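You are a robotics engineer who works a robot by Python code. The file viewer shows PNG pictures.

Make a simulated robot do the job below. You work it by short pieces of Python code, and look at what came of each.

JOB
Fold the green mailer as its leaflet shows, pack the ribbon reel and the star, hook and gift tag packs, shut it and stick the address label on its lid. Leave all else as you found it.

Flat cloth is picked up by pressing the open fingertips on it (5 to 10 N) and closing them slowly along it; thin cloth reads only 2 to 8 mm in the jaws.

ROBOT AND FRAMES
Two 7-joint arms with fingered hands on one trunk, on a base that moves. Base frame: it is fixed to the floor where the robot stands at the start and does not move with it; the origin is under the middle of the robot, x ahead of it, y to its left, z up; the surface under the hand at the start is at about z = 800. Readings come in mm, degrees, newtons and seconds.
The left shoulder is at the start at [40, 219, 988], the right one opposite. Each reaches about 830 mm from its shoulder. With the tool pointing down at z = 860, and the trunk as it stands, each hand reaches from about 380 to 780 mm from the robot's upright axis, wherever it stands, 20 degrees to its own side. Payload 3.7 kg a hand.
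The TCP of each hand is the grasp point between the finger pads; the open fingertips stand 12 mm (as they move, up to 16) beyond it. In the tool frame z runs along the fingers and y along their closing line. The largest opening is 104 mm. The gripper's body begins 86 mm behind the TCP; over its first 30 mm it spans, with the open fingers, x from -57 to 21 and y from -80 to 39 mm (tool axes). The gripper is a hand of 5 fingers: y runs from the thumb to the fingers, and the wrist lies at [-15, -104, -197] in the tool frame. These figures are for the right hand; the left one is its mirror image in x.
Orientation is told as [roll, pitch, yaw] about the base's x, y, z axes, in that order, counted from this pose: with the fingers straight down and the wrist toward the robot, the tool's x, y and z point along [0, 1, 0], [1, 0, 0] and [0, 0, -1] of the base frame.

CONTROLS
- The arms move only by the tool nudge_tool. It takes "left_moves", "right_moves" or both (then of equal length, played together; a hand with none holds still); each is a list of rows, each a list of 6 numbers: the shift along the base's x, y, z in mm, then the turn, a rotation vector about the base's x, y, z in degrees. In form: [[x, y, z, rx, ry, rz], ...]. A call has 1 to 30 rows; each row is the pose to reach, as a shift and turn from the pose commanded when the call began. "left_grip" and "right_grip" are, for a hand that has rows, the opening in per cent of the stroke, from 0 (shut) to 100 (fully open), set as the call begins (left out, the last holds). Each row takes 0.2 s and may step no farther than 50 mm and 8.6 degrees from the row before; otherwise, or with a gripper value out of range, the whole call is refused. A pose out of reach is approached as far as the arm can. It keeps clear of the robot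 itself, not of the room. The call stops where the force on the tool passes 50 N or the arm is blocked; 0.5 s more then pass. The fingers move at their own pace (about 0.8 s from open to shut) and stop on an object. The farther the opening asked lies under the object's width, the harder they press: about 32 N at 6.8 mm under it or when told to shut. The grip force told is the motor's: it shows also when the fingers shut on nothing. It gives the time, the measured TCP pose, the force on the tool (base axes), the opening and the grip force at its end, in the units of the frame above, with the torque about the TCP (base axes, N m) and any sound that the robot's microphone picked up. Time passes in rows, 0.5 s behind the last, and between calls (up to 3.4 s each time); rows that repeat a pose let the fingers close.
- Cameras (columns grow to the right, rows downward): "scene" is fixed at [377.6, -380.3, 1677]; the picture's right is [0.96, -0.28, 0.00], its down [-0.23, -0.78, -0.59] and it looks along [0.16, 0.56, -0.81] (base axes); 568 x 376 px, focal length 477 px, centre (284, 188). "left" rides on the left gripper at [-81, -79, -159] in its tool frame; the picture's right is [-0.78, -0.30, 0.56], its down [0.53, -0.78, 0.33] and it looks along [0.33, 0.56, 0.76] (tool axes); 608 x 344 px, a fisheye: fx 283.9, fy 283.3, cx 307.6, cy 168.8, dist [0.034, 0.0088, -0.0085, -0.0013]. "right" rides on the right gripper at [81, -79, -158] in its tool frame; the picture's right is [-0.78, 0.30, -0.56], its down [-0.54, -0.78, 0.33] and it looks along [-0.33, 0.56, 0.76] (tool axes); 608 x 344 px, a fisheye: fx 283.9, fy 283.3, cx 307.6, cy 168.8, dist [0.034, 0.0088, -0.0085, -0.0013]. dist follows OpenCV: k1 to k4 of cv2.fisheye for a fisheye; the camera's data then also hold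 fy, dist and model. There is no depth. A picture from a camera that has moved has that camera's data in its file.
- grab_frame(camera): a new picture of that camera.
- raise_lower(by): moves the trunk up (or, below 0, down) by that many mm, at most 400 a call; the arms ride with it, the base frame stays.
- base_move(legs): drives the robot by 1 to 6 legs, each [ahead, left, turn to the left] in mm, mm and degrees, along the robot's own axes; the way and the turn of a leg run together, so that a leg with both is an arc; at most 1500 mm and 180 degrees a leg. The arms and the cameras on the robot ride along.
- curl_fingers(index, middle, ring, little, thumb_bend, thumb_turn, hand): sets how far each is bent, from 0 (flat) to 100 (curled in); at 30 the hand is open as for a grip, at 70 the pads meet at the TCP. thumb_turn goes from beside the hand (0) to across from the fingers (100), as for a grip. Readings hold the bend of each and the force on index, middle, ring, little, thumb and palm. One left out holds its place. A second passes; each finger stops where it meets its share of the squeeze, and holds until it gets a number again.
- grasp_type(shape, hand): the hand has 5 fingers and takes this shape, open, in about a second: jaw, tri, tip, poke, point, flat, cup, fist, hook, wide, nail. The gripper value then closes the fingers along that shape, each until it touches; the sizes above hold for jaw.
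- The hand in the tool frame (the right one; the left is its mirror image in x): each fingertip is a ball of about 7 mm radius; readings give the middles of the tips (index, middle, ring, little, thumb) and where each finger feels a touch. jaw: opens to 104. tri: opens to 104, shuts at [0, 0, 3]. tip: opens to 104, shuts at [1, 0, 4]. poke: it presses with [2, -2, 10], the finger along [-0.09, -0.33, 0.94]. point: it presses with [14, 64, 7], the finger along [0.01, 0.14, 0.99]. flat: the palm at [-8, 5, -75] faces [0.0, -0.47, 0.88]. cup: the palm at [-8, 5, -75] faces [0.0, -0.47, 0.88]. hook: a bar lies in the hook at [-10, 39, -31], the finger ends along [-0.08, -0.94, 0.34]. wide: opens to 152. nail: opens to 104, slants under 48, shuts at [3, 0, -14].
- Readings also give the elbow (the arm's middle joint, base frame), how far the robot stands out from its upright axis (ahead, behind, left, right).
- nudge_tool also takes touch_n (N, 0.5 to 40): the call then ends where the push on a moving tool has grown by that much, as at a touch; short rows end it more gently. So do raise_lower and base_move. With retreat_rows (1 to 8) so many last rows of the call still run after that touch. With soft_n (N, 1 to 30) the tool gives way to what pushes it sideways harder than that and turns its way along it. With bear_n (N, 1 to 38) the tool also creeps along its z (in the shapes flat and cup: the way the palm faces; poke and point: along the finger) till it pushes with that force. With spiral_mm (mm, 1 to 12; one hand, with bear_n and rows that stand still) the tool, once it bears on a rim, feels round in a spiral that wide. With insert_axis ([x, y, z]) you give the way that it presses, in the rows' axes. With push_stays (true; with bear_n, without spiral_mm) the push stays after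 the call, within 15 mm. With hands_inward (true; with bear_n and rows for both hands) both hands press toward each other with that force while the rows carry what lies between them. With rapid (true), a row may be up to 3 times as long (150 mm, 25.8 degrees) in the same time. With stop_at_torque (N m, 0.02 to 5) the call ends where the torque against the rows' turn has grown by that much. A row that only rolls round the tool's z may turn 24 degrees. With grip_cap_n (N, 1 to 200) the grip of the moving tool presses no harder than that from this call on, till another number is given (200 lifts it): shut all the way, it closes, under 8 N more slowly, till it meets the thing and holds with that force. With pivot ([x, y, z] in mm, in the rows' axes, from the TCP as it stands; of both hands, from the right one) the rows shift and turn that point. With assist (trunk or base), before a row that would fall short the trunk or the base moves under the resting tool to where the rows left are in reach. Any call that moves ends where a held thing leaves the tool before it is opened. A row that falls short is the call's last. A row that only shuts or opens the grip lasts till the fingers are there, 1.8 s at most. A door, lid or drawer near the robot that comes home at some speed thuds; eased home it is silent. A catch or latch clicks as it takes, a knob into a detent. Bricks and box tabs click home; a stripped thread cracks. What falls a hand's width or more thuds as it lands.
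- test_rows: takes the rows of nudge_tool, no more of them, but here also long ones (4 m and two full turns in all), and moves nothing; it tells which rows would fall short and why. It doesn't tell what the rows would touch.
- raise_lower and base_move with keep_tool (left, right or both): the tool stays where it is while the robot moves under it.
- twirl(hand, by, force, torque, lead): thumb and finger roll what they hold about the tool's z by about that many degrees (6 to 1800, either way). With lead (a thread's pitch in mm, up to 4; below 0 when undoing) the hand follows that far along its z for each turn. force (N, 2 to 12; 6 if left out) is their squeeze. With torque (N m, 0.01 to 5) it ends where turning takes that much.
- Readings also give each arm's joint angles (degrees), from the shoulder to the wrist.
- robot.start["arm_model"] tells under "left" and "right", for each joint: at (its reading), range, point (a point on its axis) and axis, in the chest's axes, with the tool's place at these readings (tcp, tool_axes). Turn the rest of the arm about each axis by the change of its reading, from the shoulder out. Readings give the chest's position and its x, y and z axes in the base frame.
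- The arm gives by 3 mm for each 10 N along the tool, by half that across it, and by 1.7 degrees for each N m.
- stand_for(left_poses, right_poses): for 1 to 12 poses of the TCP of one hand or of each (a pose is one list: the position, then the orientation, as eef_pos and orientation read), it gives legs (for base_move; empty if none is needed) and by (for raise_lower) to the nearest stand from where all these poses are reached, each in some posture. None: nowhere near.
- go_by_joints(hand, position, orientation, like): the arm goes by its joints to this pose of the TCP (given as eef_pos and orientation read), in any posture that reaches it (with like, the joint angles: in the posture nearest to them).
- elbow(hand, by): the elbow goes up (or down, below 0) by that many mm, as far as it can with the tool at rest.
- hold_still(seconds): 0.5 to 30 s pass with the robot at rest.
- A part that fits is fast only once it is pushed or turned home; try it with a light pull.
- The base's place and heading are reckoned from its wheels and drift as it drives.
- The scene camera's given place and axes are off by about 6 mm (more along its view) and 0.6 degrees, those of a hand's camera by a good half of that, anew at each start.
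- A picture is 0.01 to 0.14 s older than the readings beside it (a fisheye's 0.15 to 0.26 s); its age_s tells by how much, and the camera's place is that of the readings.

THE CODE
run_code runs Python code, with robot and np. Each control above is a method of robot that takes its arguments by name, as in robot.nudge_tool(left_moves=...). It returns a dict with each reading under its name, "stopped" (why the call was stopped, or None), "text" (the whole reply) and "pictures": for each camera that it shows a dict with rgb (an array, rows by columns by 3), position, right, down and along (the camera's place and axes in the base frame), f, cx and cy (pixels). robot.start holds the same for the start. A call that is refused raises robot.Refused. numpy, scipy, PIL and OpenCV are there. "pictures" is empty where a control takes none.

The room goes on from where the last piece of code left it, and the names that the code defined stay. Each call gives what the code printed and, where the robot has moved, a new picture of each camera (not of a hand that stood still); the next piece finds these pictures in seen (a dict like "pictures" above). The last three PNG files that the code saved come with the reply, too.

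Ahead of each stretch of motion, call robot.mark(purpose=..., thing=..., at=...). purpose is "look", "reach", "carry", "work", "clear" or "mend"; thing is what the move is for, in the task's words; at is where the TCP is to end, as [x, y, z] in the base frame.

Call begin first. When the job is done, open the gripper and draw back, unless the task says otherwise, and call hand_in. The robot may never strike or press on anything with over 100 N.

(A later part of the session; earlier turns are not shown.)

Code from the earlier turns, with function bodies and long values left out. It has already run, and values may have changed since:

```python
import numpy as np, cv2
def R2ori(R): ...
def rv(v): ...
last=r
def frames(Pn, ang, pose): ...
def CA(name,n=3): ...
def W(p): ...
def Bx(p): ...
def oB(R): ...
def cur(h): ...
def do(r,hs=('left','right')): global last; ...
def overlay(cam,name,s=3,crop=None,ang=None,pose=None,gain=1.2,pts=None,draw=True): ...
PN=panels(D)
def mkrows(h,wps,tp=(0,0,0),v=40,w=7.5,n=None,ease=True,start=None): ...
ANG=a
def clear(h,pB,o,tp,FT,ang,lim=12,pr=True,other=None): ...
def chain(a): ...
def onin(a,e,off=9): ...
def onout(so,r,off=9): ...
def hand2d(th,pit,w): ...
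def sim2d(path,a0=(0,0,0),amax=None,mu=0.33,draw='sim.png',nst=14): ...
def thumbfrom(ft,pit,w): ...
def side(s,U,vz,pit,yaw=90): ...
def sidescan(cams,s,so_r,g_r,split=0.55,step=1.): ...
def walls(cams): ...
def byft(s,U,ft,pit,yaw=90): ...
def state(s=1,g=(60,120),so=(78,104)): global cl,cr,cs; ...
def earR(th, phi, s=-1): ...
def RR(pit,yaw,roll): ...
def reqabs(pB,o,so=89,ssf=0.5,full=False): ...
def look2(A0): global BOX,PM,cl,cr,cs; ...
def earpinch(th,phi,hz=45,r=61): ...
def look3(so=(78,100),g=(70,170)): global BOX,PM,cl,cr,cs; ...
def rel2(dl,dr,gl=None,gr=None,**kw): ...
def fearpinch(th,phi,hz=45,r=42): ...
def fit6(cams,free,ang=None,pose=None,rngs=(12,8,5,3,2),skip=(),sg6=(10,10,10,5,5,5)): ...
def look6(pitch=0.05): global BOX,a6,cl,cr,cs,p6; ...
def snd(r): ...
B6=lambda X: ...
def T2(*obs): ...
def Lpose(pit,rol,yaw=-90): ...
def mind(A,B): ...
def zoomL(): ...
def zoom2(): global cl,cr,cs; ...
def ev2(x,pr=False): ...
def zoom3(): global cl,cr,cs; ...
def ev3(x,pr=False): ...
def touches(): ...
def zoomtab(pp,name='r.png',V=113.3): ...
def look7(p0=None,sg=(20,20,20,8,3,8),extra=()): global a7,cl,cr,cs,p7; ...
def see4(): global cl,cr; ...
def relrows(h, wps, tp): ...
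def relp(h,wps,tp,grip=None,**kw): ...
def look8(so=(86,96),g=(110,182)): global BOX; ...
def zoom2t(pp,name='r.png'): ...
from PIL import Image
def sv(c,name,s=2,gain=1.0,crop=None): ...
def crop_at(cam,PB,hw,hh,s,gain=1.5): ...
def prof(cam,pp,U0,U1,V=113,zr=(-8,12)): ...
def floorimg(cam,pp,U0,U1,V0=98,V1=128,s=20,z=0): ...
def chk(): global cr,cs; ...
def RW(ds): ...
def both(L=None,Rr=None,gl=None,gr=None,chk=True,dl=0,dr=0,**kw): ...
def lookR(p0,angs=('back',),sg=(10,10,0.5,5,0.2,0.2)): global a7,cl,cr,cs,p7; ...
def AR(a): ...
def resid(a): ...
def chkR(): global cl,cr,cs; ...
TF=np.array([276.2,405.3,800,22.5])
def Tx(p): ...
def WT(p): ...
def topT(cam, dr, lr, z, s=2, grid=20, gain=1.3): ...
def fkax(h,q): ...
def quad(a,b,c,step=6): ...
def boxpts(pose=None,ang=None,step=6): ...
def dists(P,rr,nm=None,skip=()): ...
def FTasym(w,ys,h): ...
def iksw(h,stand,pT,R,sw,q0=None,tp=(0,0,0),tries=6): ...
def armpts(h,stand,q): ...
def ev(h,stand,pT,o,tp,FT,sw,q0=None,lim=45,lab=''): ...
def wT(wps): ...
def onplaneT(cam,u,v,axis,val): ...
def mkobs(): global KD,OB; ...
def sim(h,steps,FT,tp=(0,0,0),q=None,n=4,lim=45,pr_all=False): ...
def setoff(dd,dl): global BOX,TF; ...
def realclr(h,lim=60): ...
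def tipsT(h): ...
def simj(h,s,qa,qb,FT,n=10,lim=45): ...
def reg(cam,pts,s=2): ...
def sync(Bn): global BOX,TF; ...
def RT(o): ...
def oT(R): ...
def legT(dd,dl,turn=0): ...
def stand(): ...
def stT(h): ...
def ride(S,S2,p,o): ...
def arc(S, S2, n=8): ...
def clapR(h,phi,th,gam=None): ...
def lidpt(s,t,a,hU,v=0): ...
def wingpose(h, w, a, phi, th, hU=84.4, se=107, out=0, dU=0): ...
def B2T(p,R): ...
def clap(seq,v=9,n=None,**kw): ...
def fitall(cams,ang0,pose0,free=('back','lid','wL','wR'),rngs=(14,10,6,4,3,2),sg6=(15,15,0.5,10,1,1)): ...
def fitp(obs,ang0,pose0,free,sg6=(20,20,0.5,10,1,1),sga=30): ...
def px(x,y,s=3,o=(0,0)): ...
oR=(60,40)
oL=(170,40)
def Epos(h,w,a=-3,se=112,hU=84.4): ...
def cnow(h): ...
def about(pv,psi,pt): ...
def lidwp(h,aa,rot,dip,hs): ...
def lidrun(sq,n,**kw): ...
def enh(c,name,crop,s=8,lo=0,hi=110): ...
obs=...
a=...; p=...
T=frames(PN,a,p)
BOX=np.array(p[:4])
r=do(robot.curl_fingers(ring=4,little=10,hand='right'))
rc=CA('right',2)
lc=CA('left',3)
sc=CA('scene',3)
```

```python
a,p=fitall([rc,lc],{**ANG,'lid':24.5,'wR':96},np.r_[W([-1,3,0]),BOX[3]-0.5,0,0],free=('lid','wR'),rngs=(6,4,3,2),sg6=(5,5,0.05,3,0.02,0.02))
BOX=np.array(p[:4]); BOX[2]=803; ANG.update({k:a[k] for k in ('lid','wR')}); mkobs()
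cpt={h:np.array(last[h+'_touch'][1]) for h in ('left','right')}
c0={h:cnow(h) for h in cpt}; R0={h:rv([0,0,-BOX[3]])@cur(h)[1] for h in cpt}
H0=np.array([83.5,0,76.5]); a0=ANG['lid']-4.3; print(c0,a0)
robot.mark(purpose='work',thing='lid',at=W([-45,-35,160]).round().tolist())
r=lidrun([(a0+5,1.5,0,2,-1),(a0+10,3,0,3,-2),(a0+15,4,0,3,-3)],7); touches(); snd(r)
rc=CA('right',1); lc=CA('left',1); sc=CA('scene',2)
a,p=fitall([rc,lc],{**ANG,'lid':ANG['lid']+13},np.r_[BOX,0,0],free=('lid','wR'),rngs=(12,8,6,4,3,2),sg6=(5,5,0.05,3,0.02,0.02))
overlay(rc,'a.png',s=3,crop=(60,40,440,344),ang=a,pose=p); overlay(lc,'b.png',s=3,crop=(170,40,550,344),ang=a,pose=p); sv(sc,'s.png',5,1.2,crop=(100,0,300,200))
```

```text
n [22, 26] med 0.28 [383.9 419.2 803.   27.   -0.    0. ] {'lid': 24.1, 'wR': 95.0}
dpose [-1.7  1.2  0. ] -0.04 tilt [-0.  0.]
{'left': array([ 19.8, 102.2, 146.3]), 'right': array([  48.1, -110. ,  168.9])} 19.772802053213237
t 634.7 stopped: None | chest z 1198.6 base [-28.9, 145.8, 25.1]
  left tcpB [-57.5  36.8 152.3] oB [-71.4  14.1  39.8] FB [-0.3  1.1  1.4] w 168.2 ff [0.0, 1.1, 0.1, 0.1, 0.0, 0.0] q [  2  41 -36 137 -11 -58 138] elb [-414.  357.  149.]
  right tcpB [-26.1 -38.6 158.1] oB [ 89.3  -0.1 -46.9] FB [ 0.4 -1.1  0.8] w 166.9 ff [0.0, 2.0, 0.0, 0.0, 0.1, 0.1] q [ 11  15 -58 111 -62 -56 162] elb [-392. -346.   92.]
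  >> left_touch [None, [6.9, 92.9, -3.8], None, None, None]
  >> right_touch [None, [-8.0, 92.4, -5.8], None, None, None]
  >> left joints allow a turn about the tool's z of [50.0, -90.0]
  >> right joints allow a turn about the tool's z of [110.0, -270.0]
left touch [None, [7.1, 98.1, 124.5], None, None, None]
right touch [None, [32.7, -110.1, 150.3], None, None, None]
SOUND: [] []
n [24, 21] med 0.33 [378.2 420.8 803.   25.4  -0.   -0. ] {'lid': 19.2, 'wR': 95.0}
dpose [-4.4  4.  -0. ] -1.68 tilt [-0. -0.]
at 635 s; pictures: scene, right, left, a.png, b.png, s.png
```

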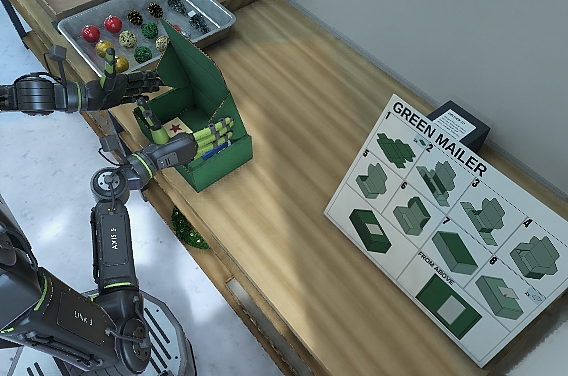

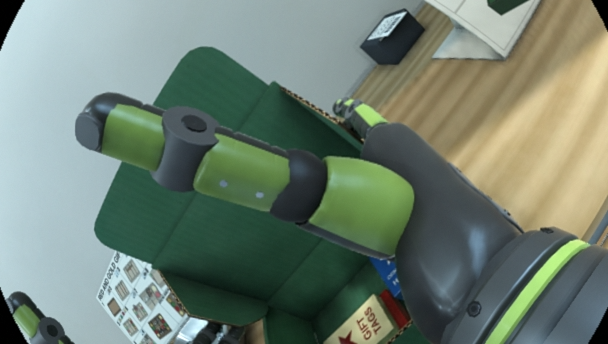

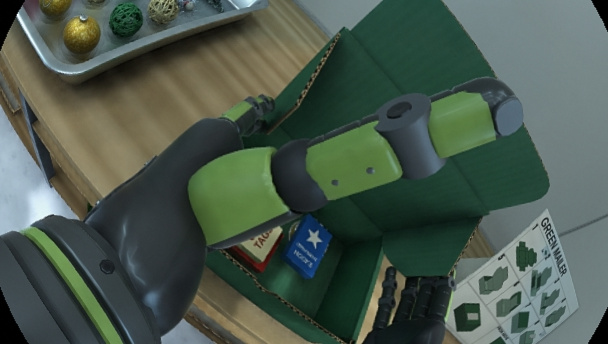

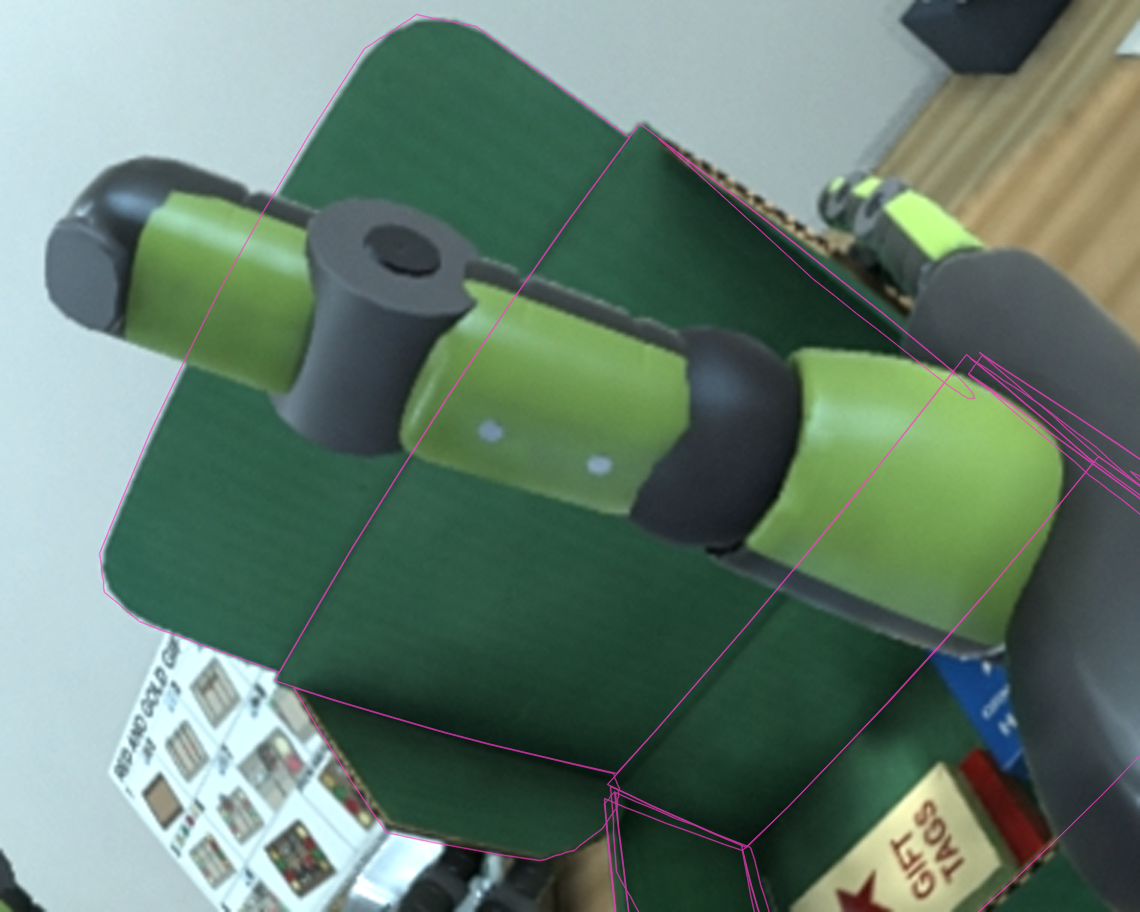

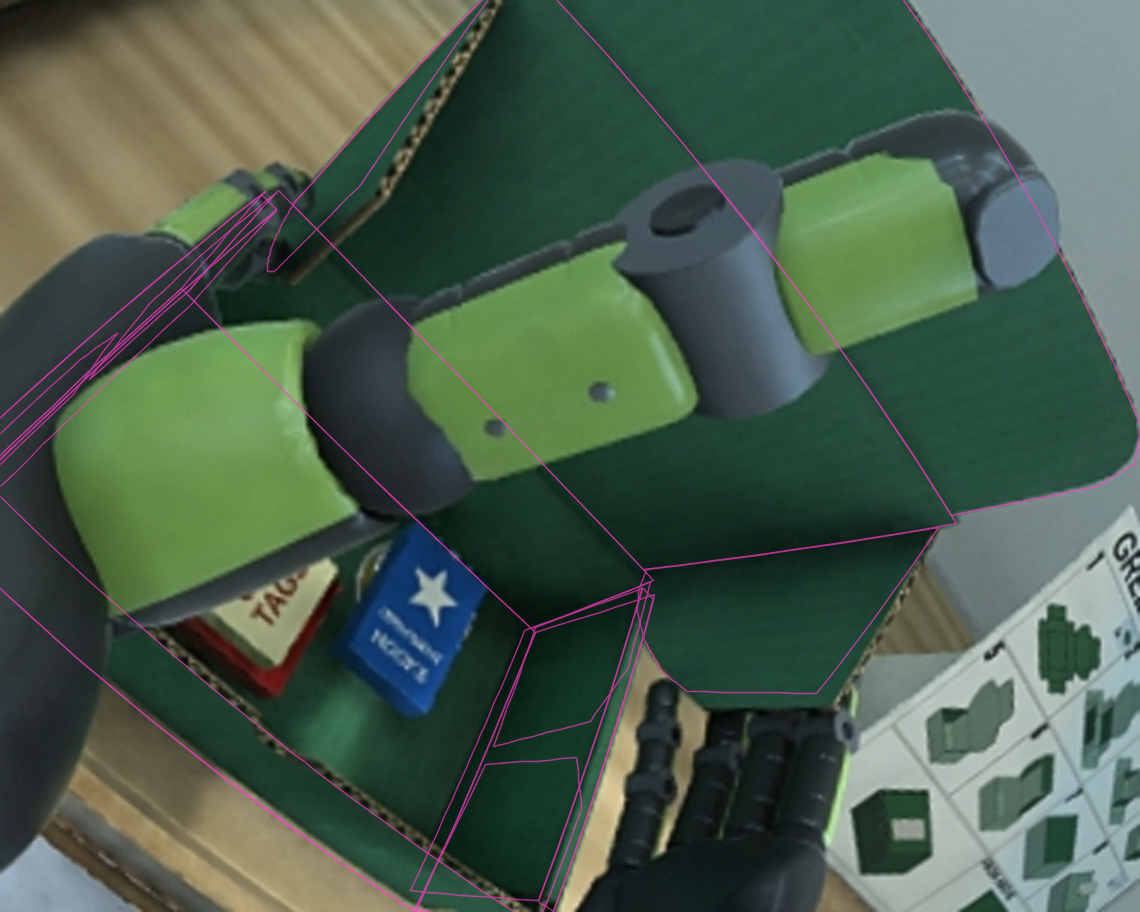

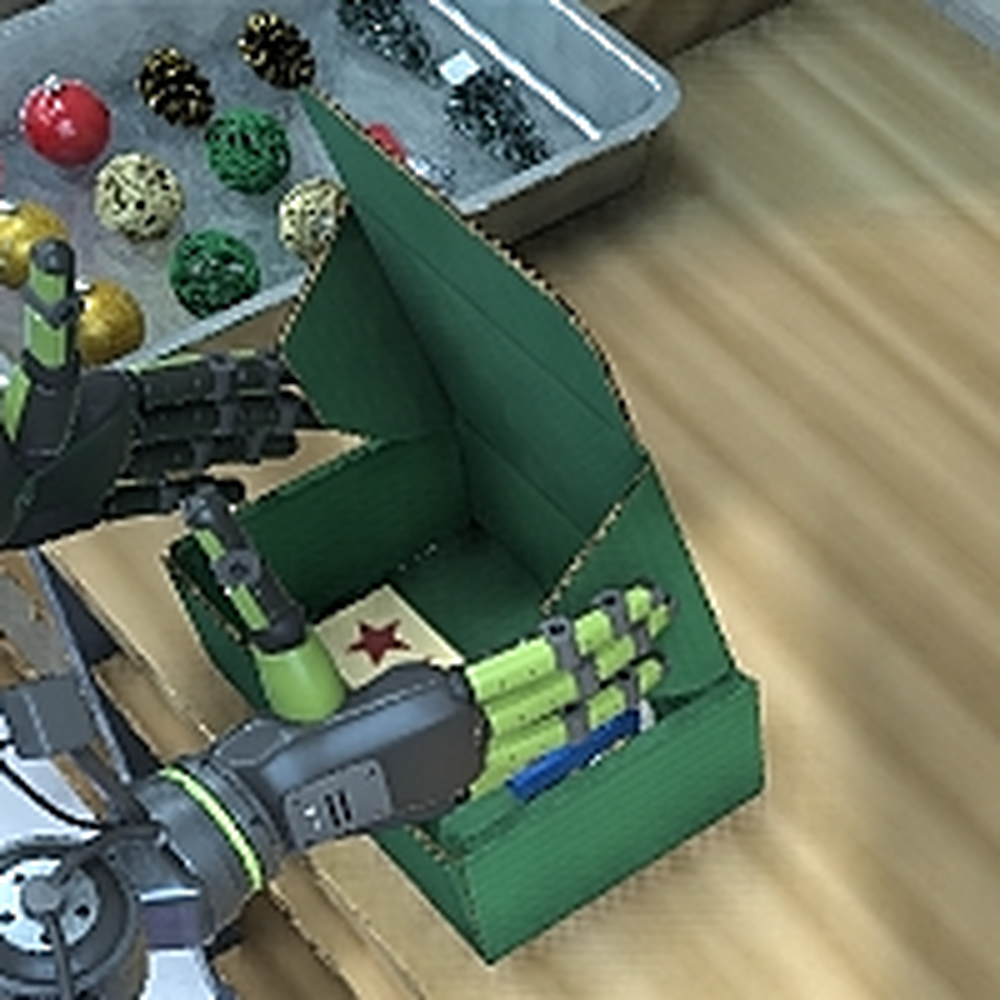

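```python
BOX=np.array(p[:4]); BOX[2]=803; ANG.update({k:a[k] for k in ('lid','wR')}); mkobs(); print(Tx(BOX[:3]),BOX[3]-TF[3])
robot.mark(purpose='mend',thing='lid',at=W([30,75,215]).round().tolist())
tp={'right':np.array([-10.3,96.6,-10.8]),'left':np.array([11.,96.5,-10.9])}
def edgepose(h,a,out=0,dU=0,phi=16,th=24,se=112,hU=83.5):
    sg=1 if h=='right' else -1; R,F_,N_=clapR(h,phi,th); C=lidpt(se,-1,a,hU,-sg*111)+[0,0,1]
    return C-7.2*N_+13*F_+[dU,-sg*out,0],R2ori(R)
rows={}
for h in ('left','right'):
    sg=1 if h=='right' else -1; p_,R_=cur(h); t0=Bx(p_+R_@tp[h]); o0_=oB(R_); pe,oe=edgepose(h,8,32,14)
    wps=[(t0+[5,-sg*20,4],o0_),([t0[0]+20,-sg*160,t0[2]+16],(o0_+oe)/2),(pe+[-22,-sg*16,-6],oe),(pe,oe)]
    print(h,t0.round(),pe.round(),oe.round())
    for pp,oo in wps: print(clear(h,pp,oo,tp[h],np.array(last[h+'_fingertips']),{'lid':12,'wL':52,'wR':52},lim=12,pr=False))
    rows[h]=mkrows(h,wps,tp[h],12,5,n=14)
r=both(rows['left'],rows['right']); snd(r)
r=do(robot.curl_fingers(ring=4,little=10,hand='left')); print(last['left_bend'],last['right_bend'])
rc=CA('right',2); lc=CA('left',2); sc=CA('scene',2)
a,p=fitall([rc,lc],{**ANG,'lid':12,'wL':55,'wR':52},np.r_[BOX,0,0],free=('lid','wR','wL'),rngs=(12,8,6,4,3,2),sg6=(5,5,0.05,3,0.02,0.02))
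overlay(rc,'a.png',s=3,crop=(60,40,440,344),ang=a,pose=p); overlay(lc,'b.png',s=3,crop=(170,40,550,344),ang=a,pose=p); sv(sc,'s.png',5,1.2,crop=(100,0,300,200))
```

```text
[ 97.5 -40.9   3. ] 0.8597472937109281
left [  6. 102. 122.] [ 96. 147. 182.] [-71.  15.  37.]
{}
{'wL': (-3, 'M3', 'out', [227, 180])}
{}
{'wL': (5, 'R1', 'out', [282, 181])}
right [  40. -119.  148.] [  96. -147.  182.] [ 71.  15. -37.]
{'wR': (-7, 'I3', 'in', [260, -177])}
{'wR': (-3, 'L3', 'in', [220, -180])}
{'wR': (1, 'L3', 'out', [240, -177])}
{'wR': (3, 'L3', 'out', [243, -149])}
t 638.0 stopped: None | chest z 1197.8 base [-28.9, 145.8, 25.1]
  left tcpB [ 31.5  81.  213.1] oB [-71.2  15.4  36.5] FB [0.1 0.4 0. ] w 168.2 ff [0.0, 0.1, 0.0, 0.2, 0.1, 0.0] q [ 24  53 -33 127  22 -50 132] elb [-348.  392.  221.]
  right tcpB [ 30.5 -78.9 213.2] oB [ 71.5  15.3 -36.6] FB [ 0.1  0.2 -0.3] w 166.9 ff [0.1, 0.0, 0.0, 0.0, 0.1, 0.0] q [ 32  24 -47 122   2 -70 132] elb [-282. -408.  148.]
  >> left joints allow a turn about the tool's z of [360.0, -100.0]
  >> right joints allow a turn about the tool's z of [90.0, -340.0]
SOUND: [] []
t 638.9 stopped: None | chest z 1197.8 base [-28.9, 145.9, 25.1]
  left tcpB [ 31.   81.2 213.3] oB [-71.2  15.4  36.5] FB [ 0.3 -0.3  1.4] w 168.2 ff [0.0, 0.0, 0.0, 0.0, 0.0, 0.0] q [ 24  53 -33 127  22 -50 132] elb [-348.  392.  222.]
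  right tcpB [ 30.2 -79.1 213.4] oB [ 71.6  15.3 -36.6] FB [0.4 1.1 0.1] w 167.3 ff [0.0, 0.1, 0.0, 0.1, 0.0, 0.0] q [ 32  24 -47 122   2 -70 132] elb [-282. -408.  148.]
  >> left_mean force [0.13, 0.49, 0.05]
  >> right_mean force [-0.2, 0.01, -0.26]
[2.0, 9.0, 4.0, 9.0, 0.0, 1.0] [2.0, 9.0, 4.0, 19.0, 2.0, 0.0]
n [20, 33] med 0.38 [380.3 432.4 803.   29.8   0.   -0. ] {'lid': 9.7, 'wR': 52.0, 'wL': 55.0}
dpose [ 6.9  9.6 -0. ] 4.48 tilt [ 0. -0.]
at 639 s; pictures: scene, right, left, a.png, b.png, s.png
```

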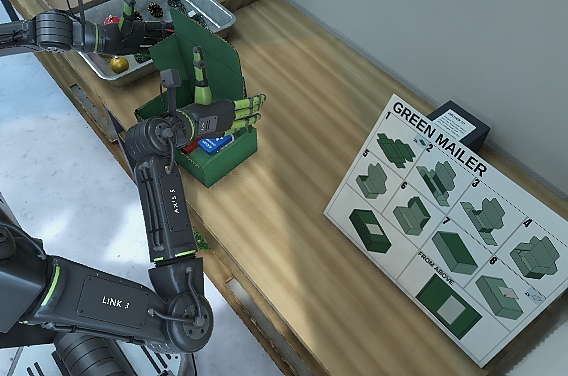

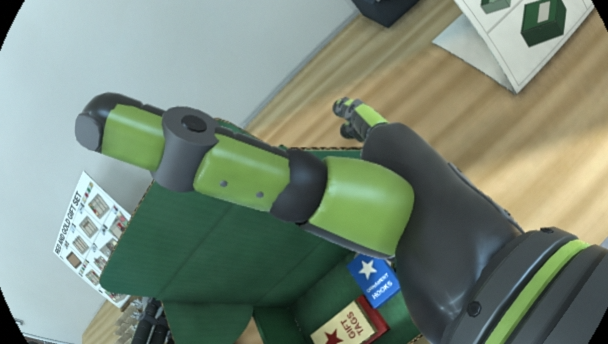

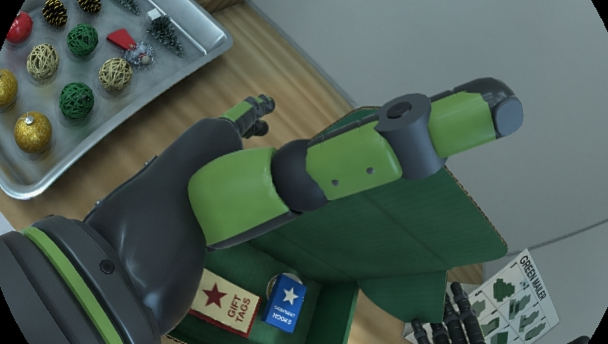

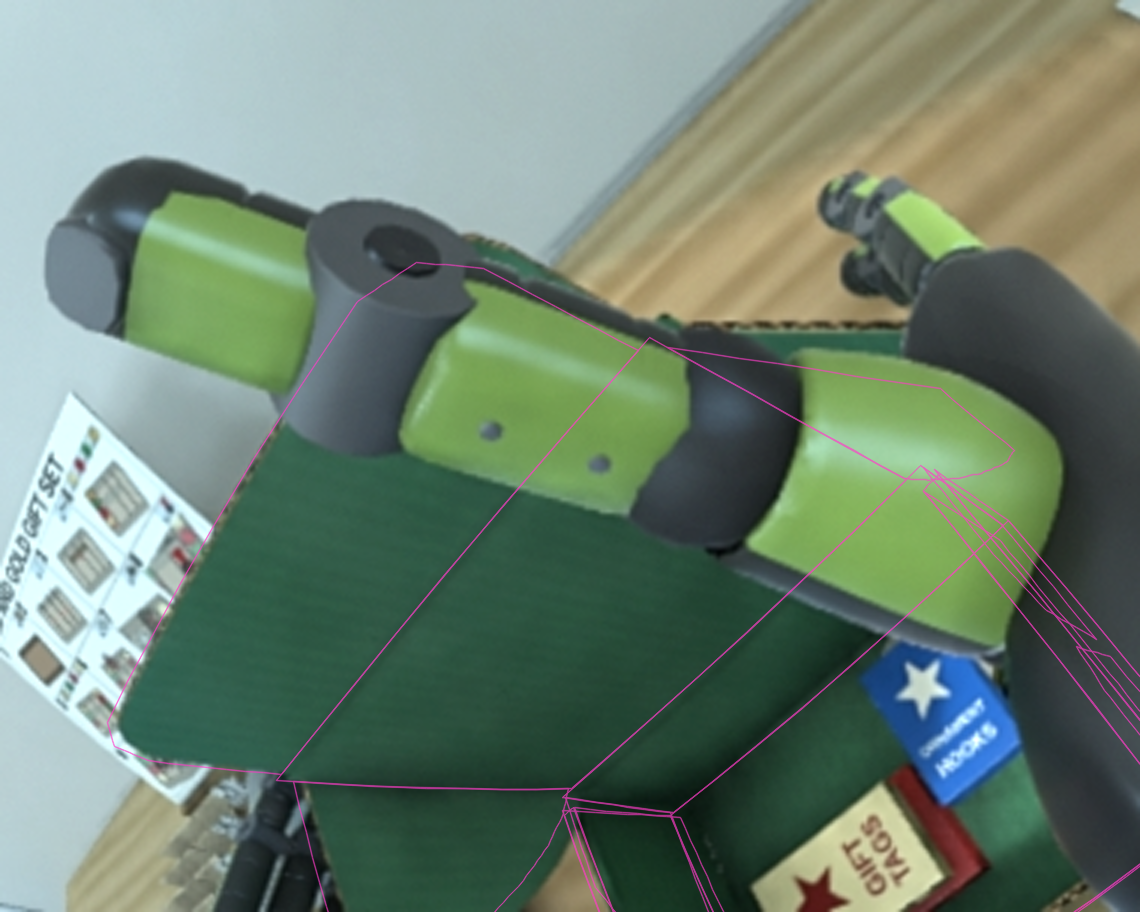

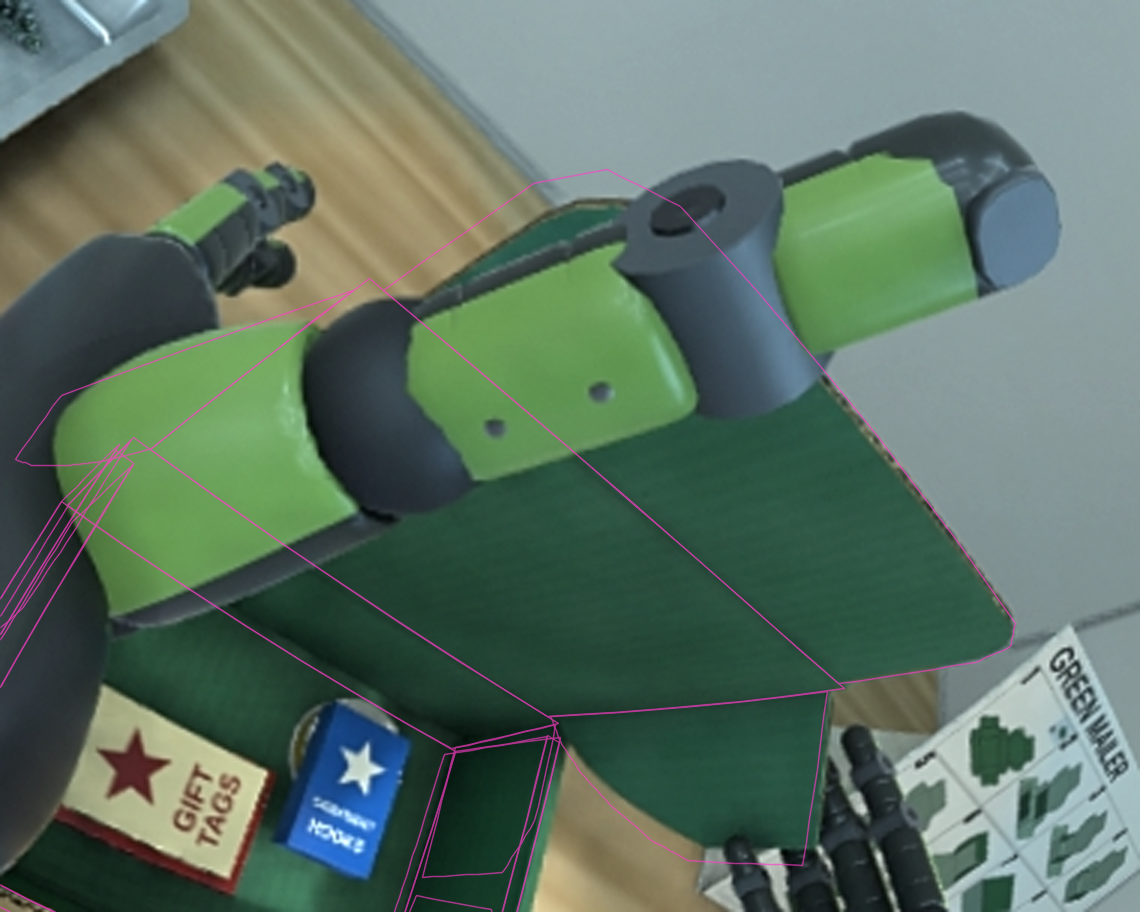

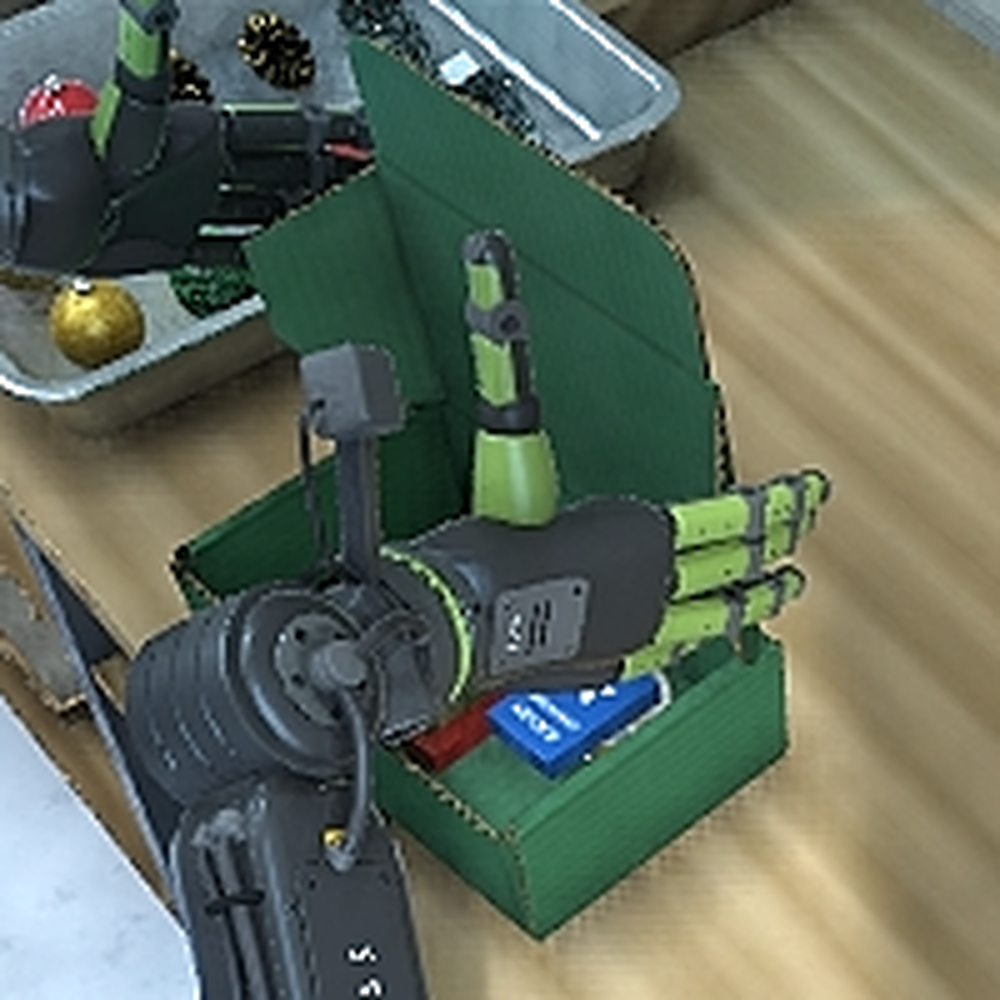

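```python
obs=[(rc,'lid',(306.8,-109.8),px(665,316,3,oR)),(rc,'lid',(154.8,109.8),px(578,795,3,oR)),(rc,'base',(77.8,112),px(678,815,3,oR)),(rc,'wL',(299.8,109.8),px(310,785,3,oR)),(rc,'tuck',(372,99.2),px(122,738,3,oR)),(rc,'tuck',(372,-99.2),px(450,238,3,oR)),
 (lc,'lid',(154.8,-109.8),px(556,718,3,oL)),(lc,'base',(77.8,-112),px(455,750,3,oL)),(lc,'wR',(276.8,-177.6),px(820,846,3,oL)),(lc,'lid',(306.8,-109.8),px(843,686,3,oL)),(lc,'tuck',(372,-99.2),px(1014,640,3,oL)),(lc,'tuck',(372,99.2),px(600,198,3,oL))]
a,p=fitp(obs,{**a,'wL':60,'wR':48},p,['lid','wR'],sg6=(20,20,0.05,10,0.02,0.02))
a,p=fitall([rc,lc],a,p,free=('lid','wR','wL'),rngs=(4,3,2),sg6=(5,5,0.05,3,0.02,0.02))
overlay(rc,'a.png',s=3,crop=(60,40,440,344),ang=a,pose=p); overlay(lc,'b.png',s=3,crop=(170,40,550,344),ang=a,pose=p)
print(last['left_fingertips'],last['right_fingertips'])
```

```text
dpose [ 5.3  2.2 -0. ] 6.32 tilt [0. 0.] {'lid': 9.2, 'wR': 44.0} res [-2.4  0.2  0.8 -0.5  4.  -1.2 -3.6 -0.2 -1.8  2.9 -7.5 -0.6 -0.5 -0.1 -1.5 -1.7  0.7  0.6  2.4  0.2  0.2  1.3  8.3 -0.3]
n [24, 27] med 0.37 [383.4 424.8 803.   31.5   0.   -0. ] {'lid': 9.4, 'wR': 44.0, 'wL': 60.0}
dpose [ 6.4  1.4 -0. ] 6.17 tilt [ 0. -0.]
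[[-11.0, 93.9, -21.9], [9.2, 94.2, -8.1], [31.6, 92.6, -19.2], [49.5, 71.1, -30.5], [-107.5, -45.9, -89.8]] [[11.1, 93.2, -22.6], [-8.9, 94.4, -8.6], [-32.1, 93.3, -19.8], [-48.2, 64.0, -25.3], [107.2, -45.1, -88.7]]
at 639 s; pictures: a.png, b.png
```

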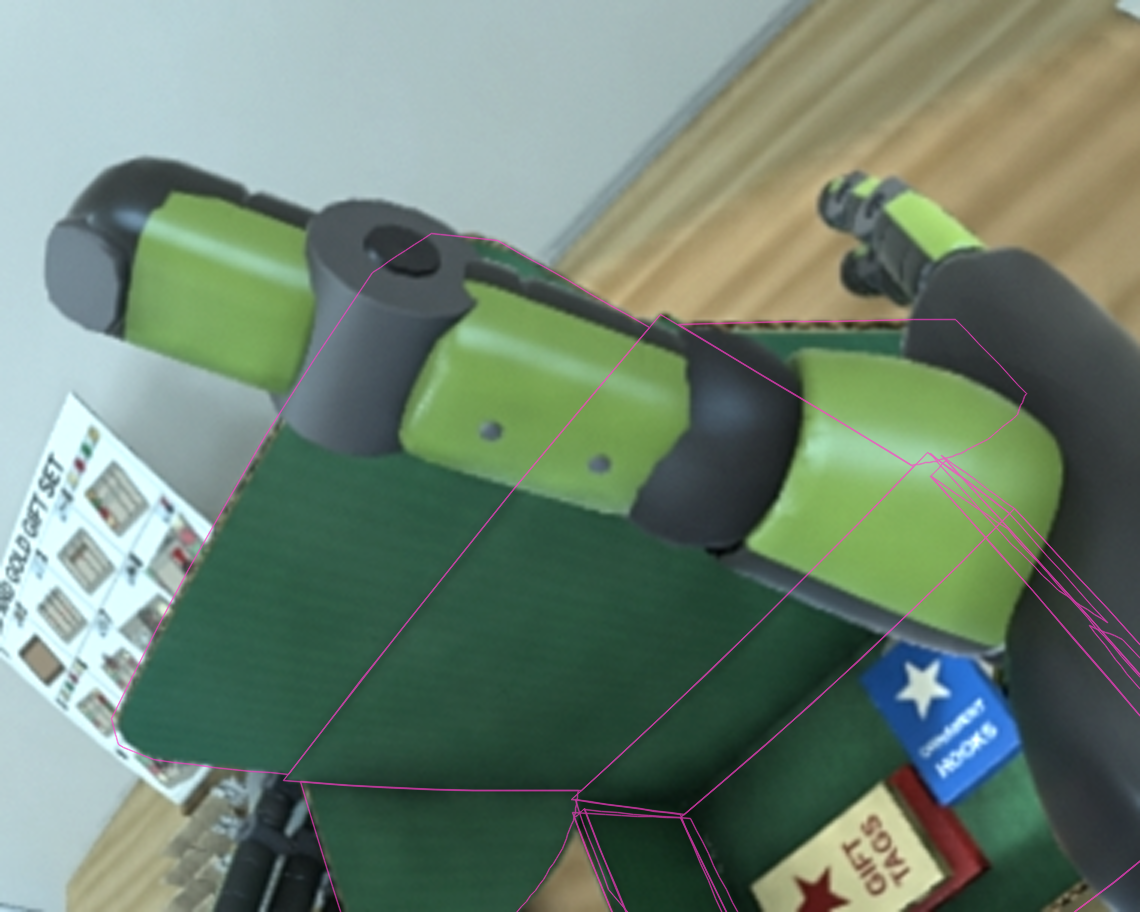

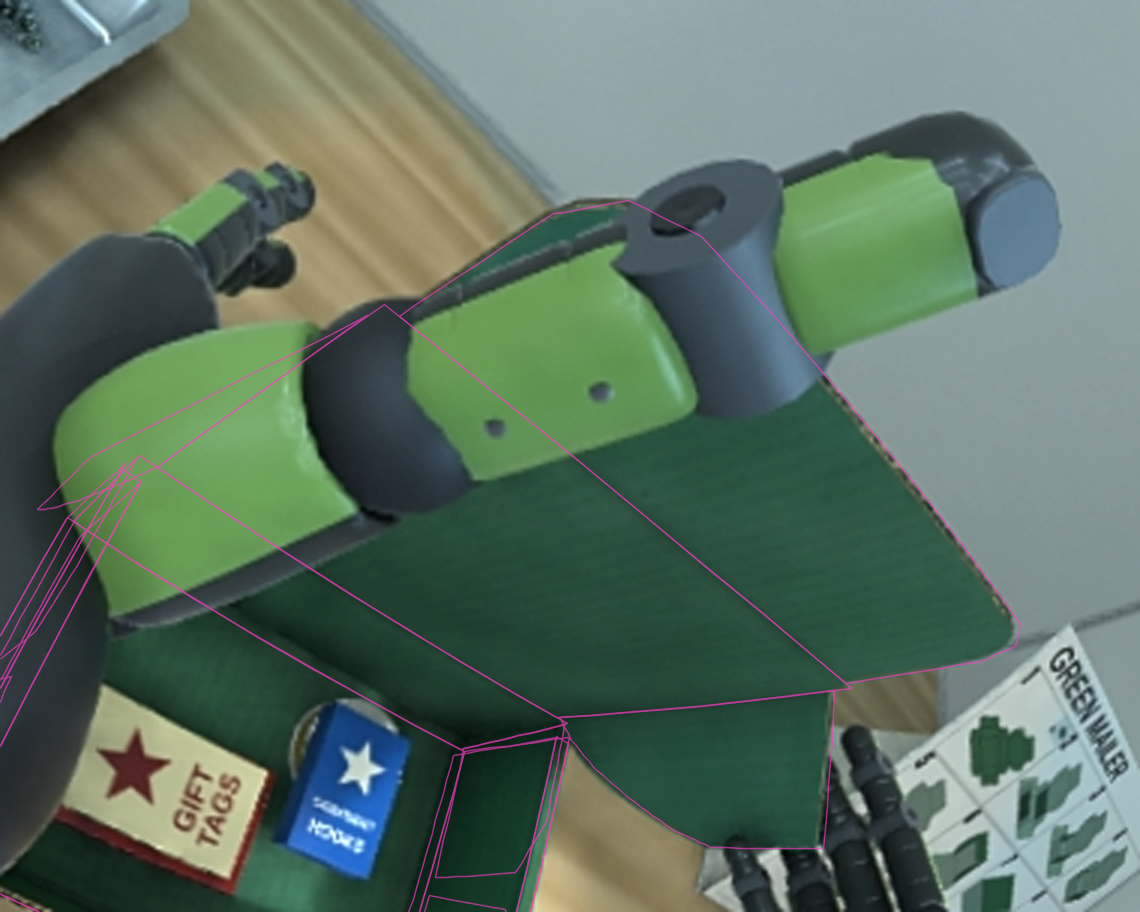

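```python
BOX=np.array(p[:4]); BOX[2]=803; ANG.update({k:a[k] for k in ('lid','wR','wL')}); mkobs()
aL=ANG['lid']-4.3
robot.mark(purpose='work',thing='lid wings',at=W([20,35,215]).round().tolist())
rows={}
for h in ('left','right'):
    p_,R_=cur(h); print(h,Bx(p_+R_@tp[h]).round(1),oB(R_).round(1))
    wps=[edgepose(h,aL,o_,u_) for o_,u_ in ((26,10),(13,5),(0,2),(-11,1))]; print(wps[0][0].round(1),wps[-1][0].round(1))
    rows[h]=mkrows(h,wps,tp[h],6,3,n=10)
r=both(rows['left'],rows['right']); touches(); snd(r); print(last['left_bend'],last['right_bend'])
rc=CA('right',2); lc=CA('left',2); sc=CA('scene',2)
a,p=fitall([rc,lc],{**ANG,'wL':97,'wR':97},np.r_[BOX,0,0],free=('lid','wR','wL'),rngs=(10,8,6,4,3,2),sg6=(5,5,0.05,3,0.02,0.02))
overlay(rc,'a.png',s=3,crop=(60,40,440,344),ang=a,pose=p); overlay(lc,'b.png',s=3,crop=(170,40,550,344),ang=a,pose=p); sv(sc,'s.png',5,1.2,crop=(100,0,300,200))
```

```text
left [104.8 134.8 181. ] [-71.2  15.4  30.4]
[ 97.9 140.6 182.9] [ 88.9 103.6 182.9]
right [  73.1 -154.6  181.8] [ 71.6  15.3 -42.7]
[  97.9 -140.6  182.9] [  88.9 -103.6  182.9]
t 641.4 stopped: None | chest z 1198.4 base [-28.9, 145.9, 25.1]
  left tcpB [ 23.8  42.9 215.7] oB [-70.6  14.8  37.3] FB [ 0.7  7.9 -0.2] w 168.2 ff [0.9, 3.5, 1.7, 1.3, 0.1, 0.1] q [ 24  41 -36 130   8 -66 136] elb [-293.  375.  178.]
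  right tcpB [ 25.1 -43.2 214. ] oB [ 70.6  14.8 -37.8] FB [ 1.1 -6.6  0.7] w 167.6 ff [0.7, 5.2, 2.1, 1.0, 0.0, 0.0] q [ 35  20 -49 117   5 -67 129] elb [-306. -358.  157.]
  >> left_touch [[-11.5, 74.3, -33.3], [10.2, 83.6, -23.7], [30.7, 91.0, -16.0], [50.4, 70.1, -28.0], None]
  >> right_touch [[11.6, 89.2, -19.6], [-9.1, 97.4, -9.8], [-31.7, 89.6, -15.8], [-48.1, 64.6, -38.1], None]
  >> left joints allow a turn about the tool's z of [350.0, -90.0]
  >> right joints allow a turn about the tool's z of [100.0, -350.0]
left touch [[68.7, 111.7, 217.9], [72.2, 112.0, 192.7], [73.7, 112.6, 169.6], [43.9, 112.3, 160.8], None]
right touch [[87.8, -110.4, 208.1], [90.9, -109.8, 184.0], [73.0, -112.6, 167.3], [36.0, -117.4, 165.9], None]
SOUND: [] []
[2.0, 6.0, 3.0, 4.0, 0.0, 1.0] [1.0, 4.0, 3.0, 20.0, 2.0, 0.0]
n [17, 34] med 0.3 [395.7 430.3 803.   38.2  -0.    1.3] {'lid': 10.6, 'wR': 92.3, 'wL': 83.4}
dpose [13.4 -1.8  0. ] 6.71 tilt [-0.   1.3]
at 642 s; pictures: scene, right, left, a.png, b.png, s.png
```

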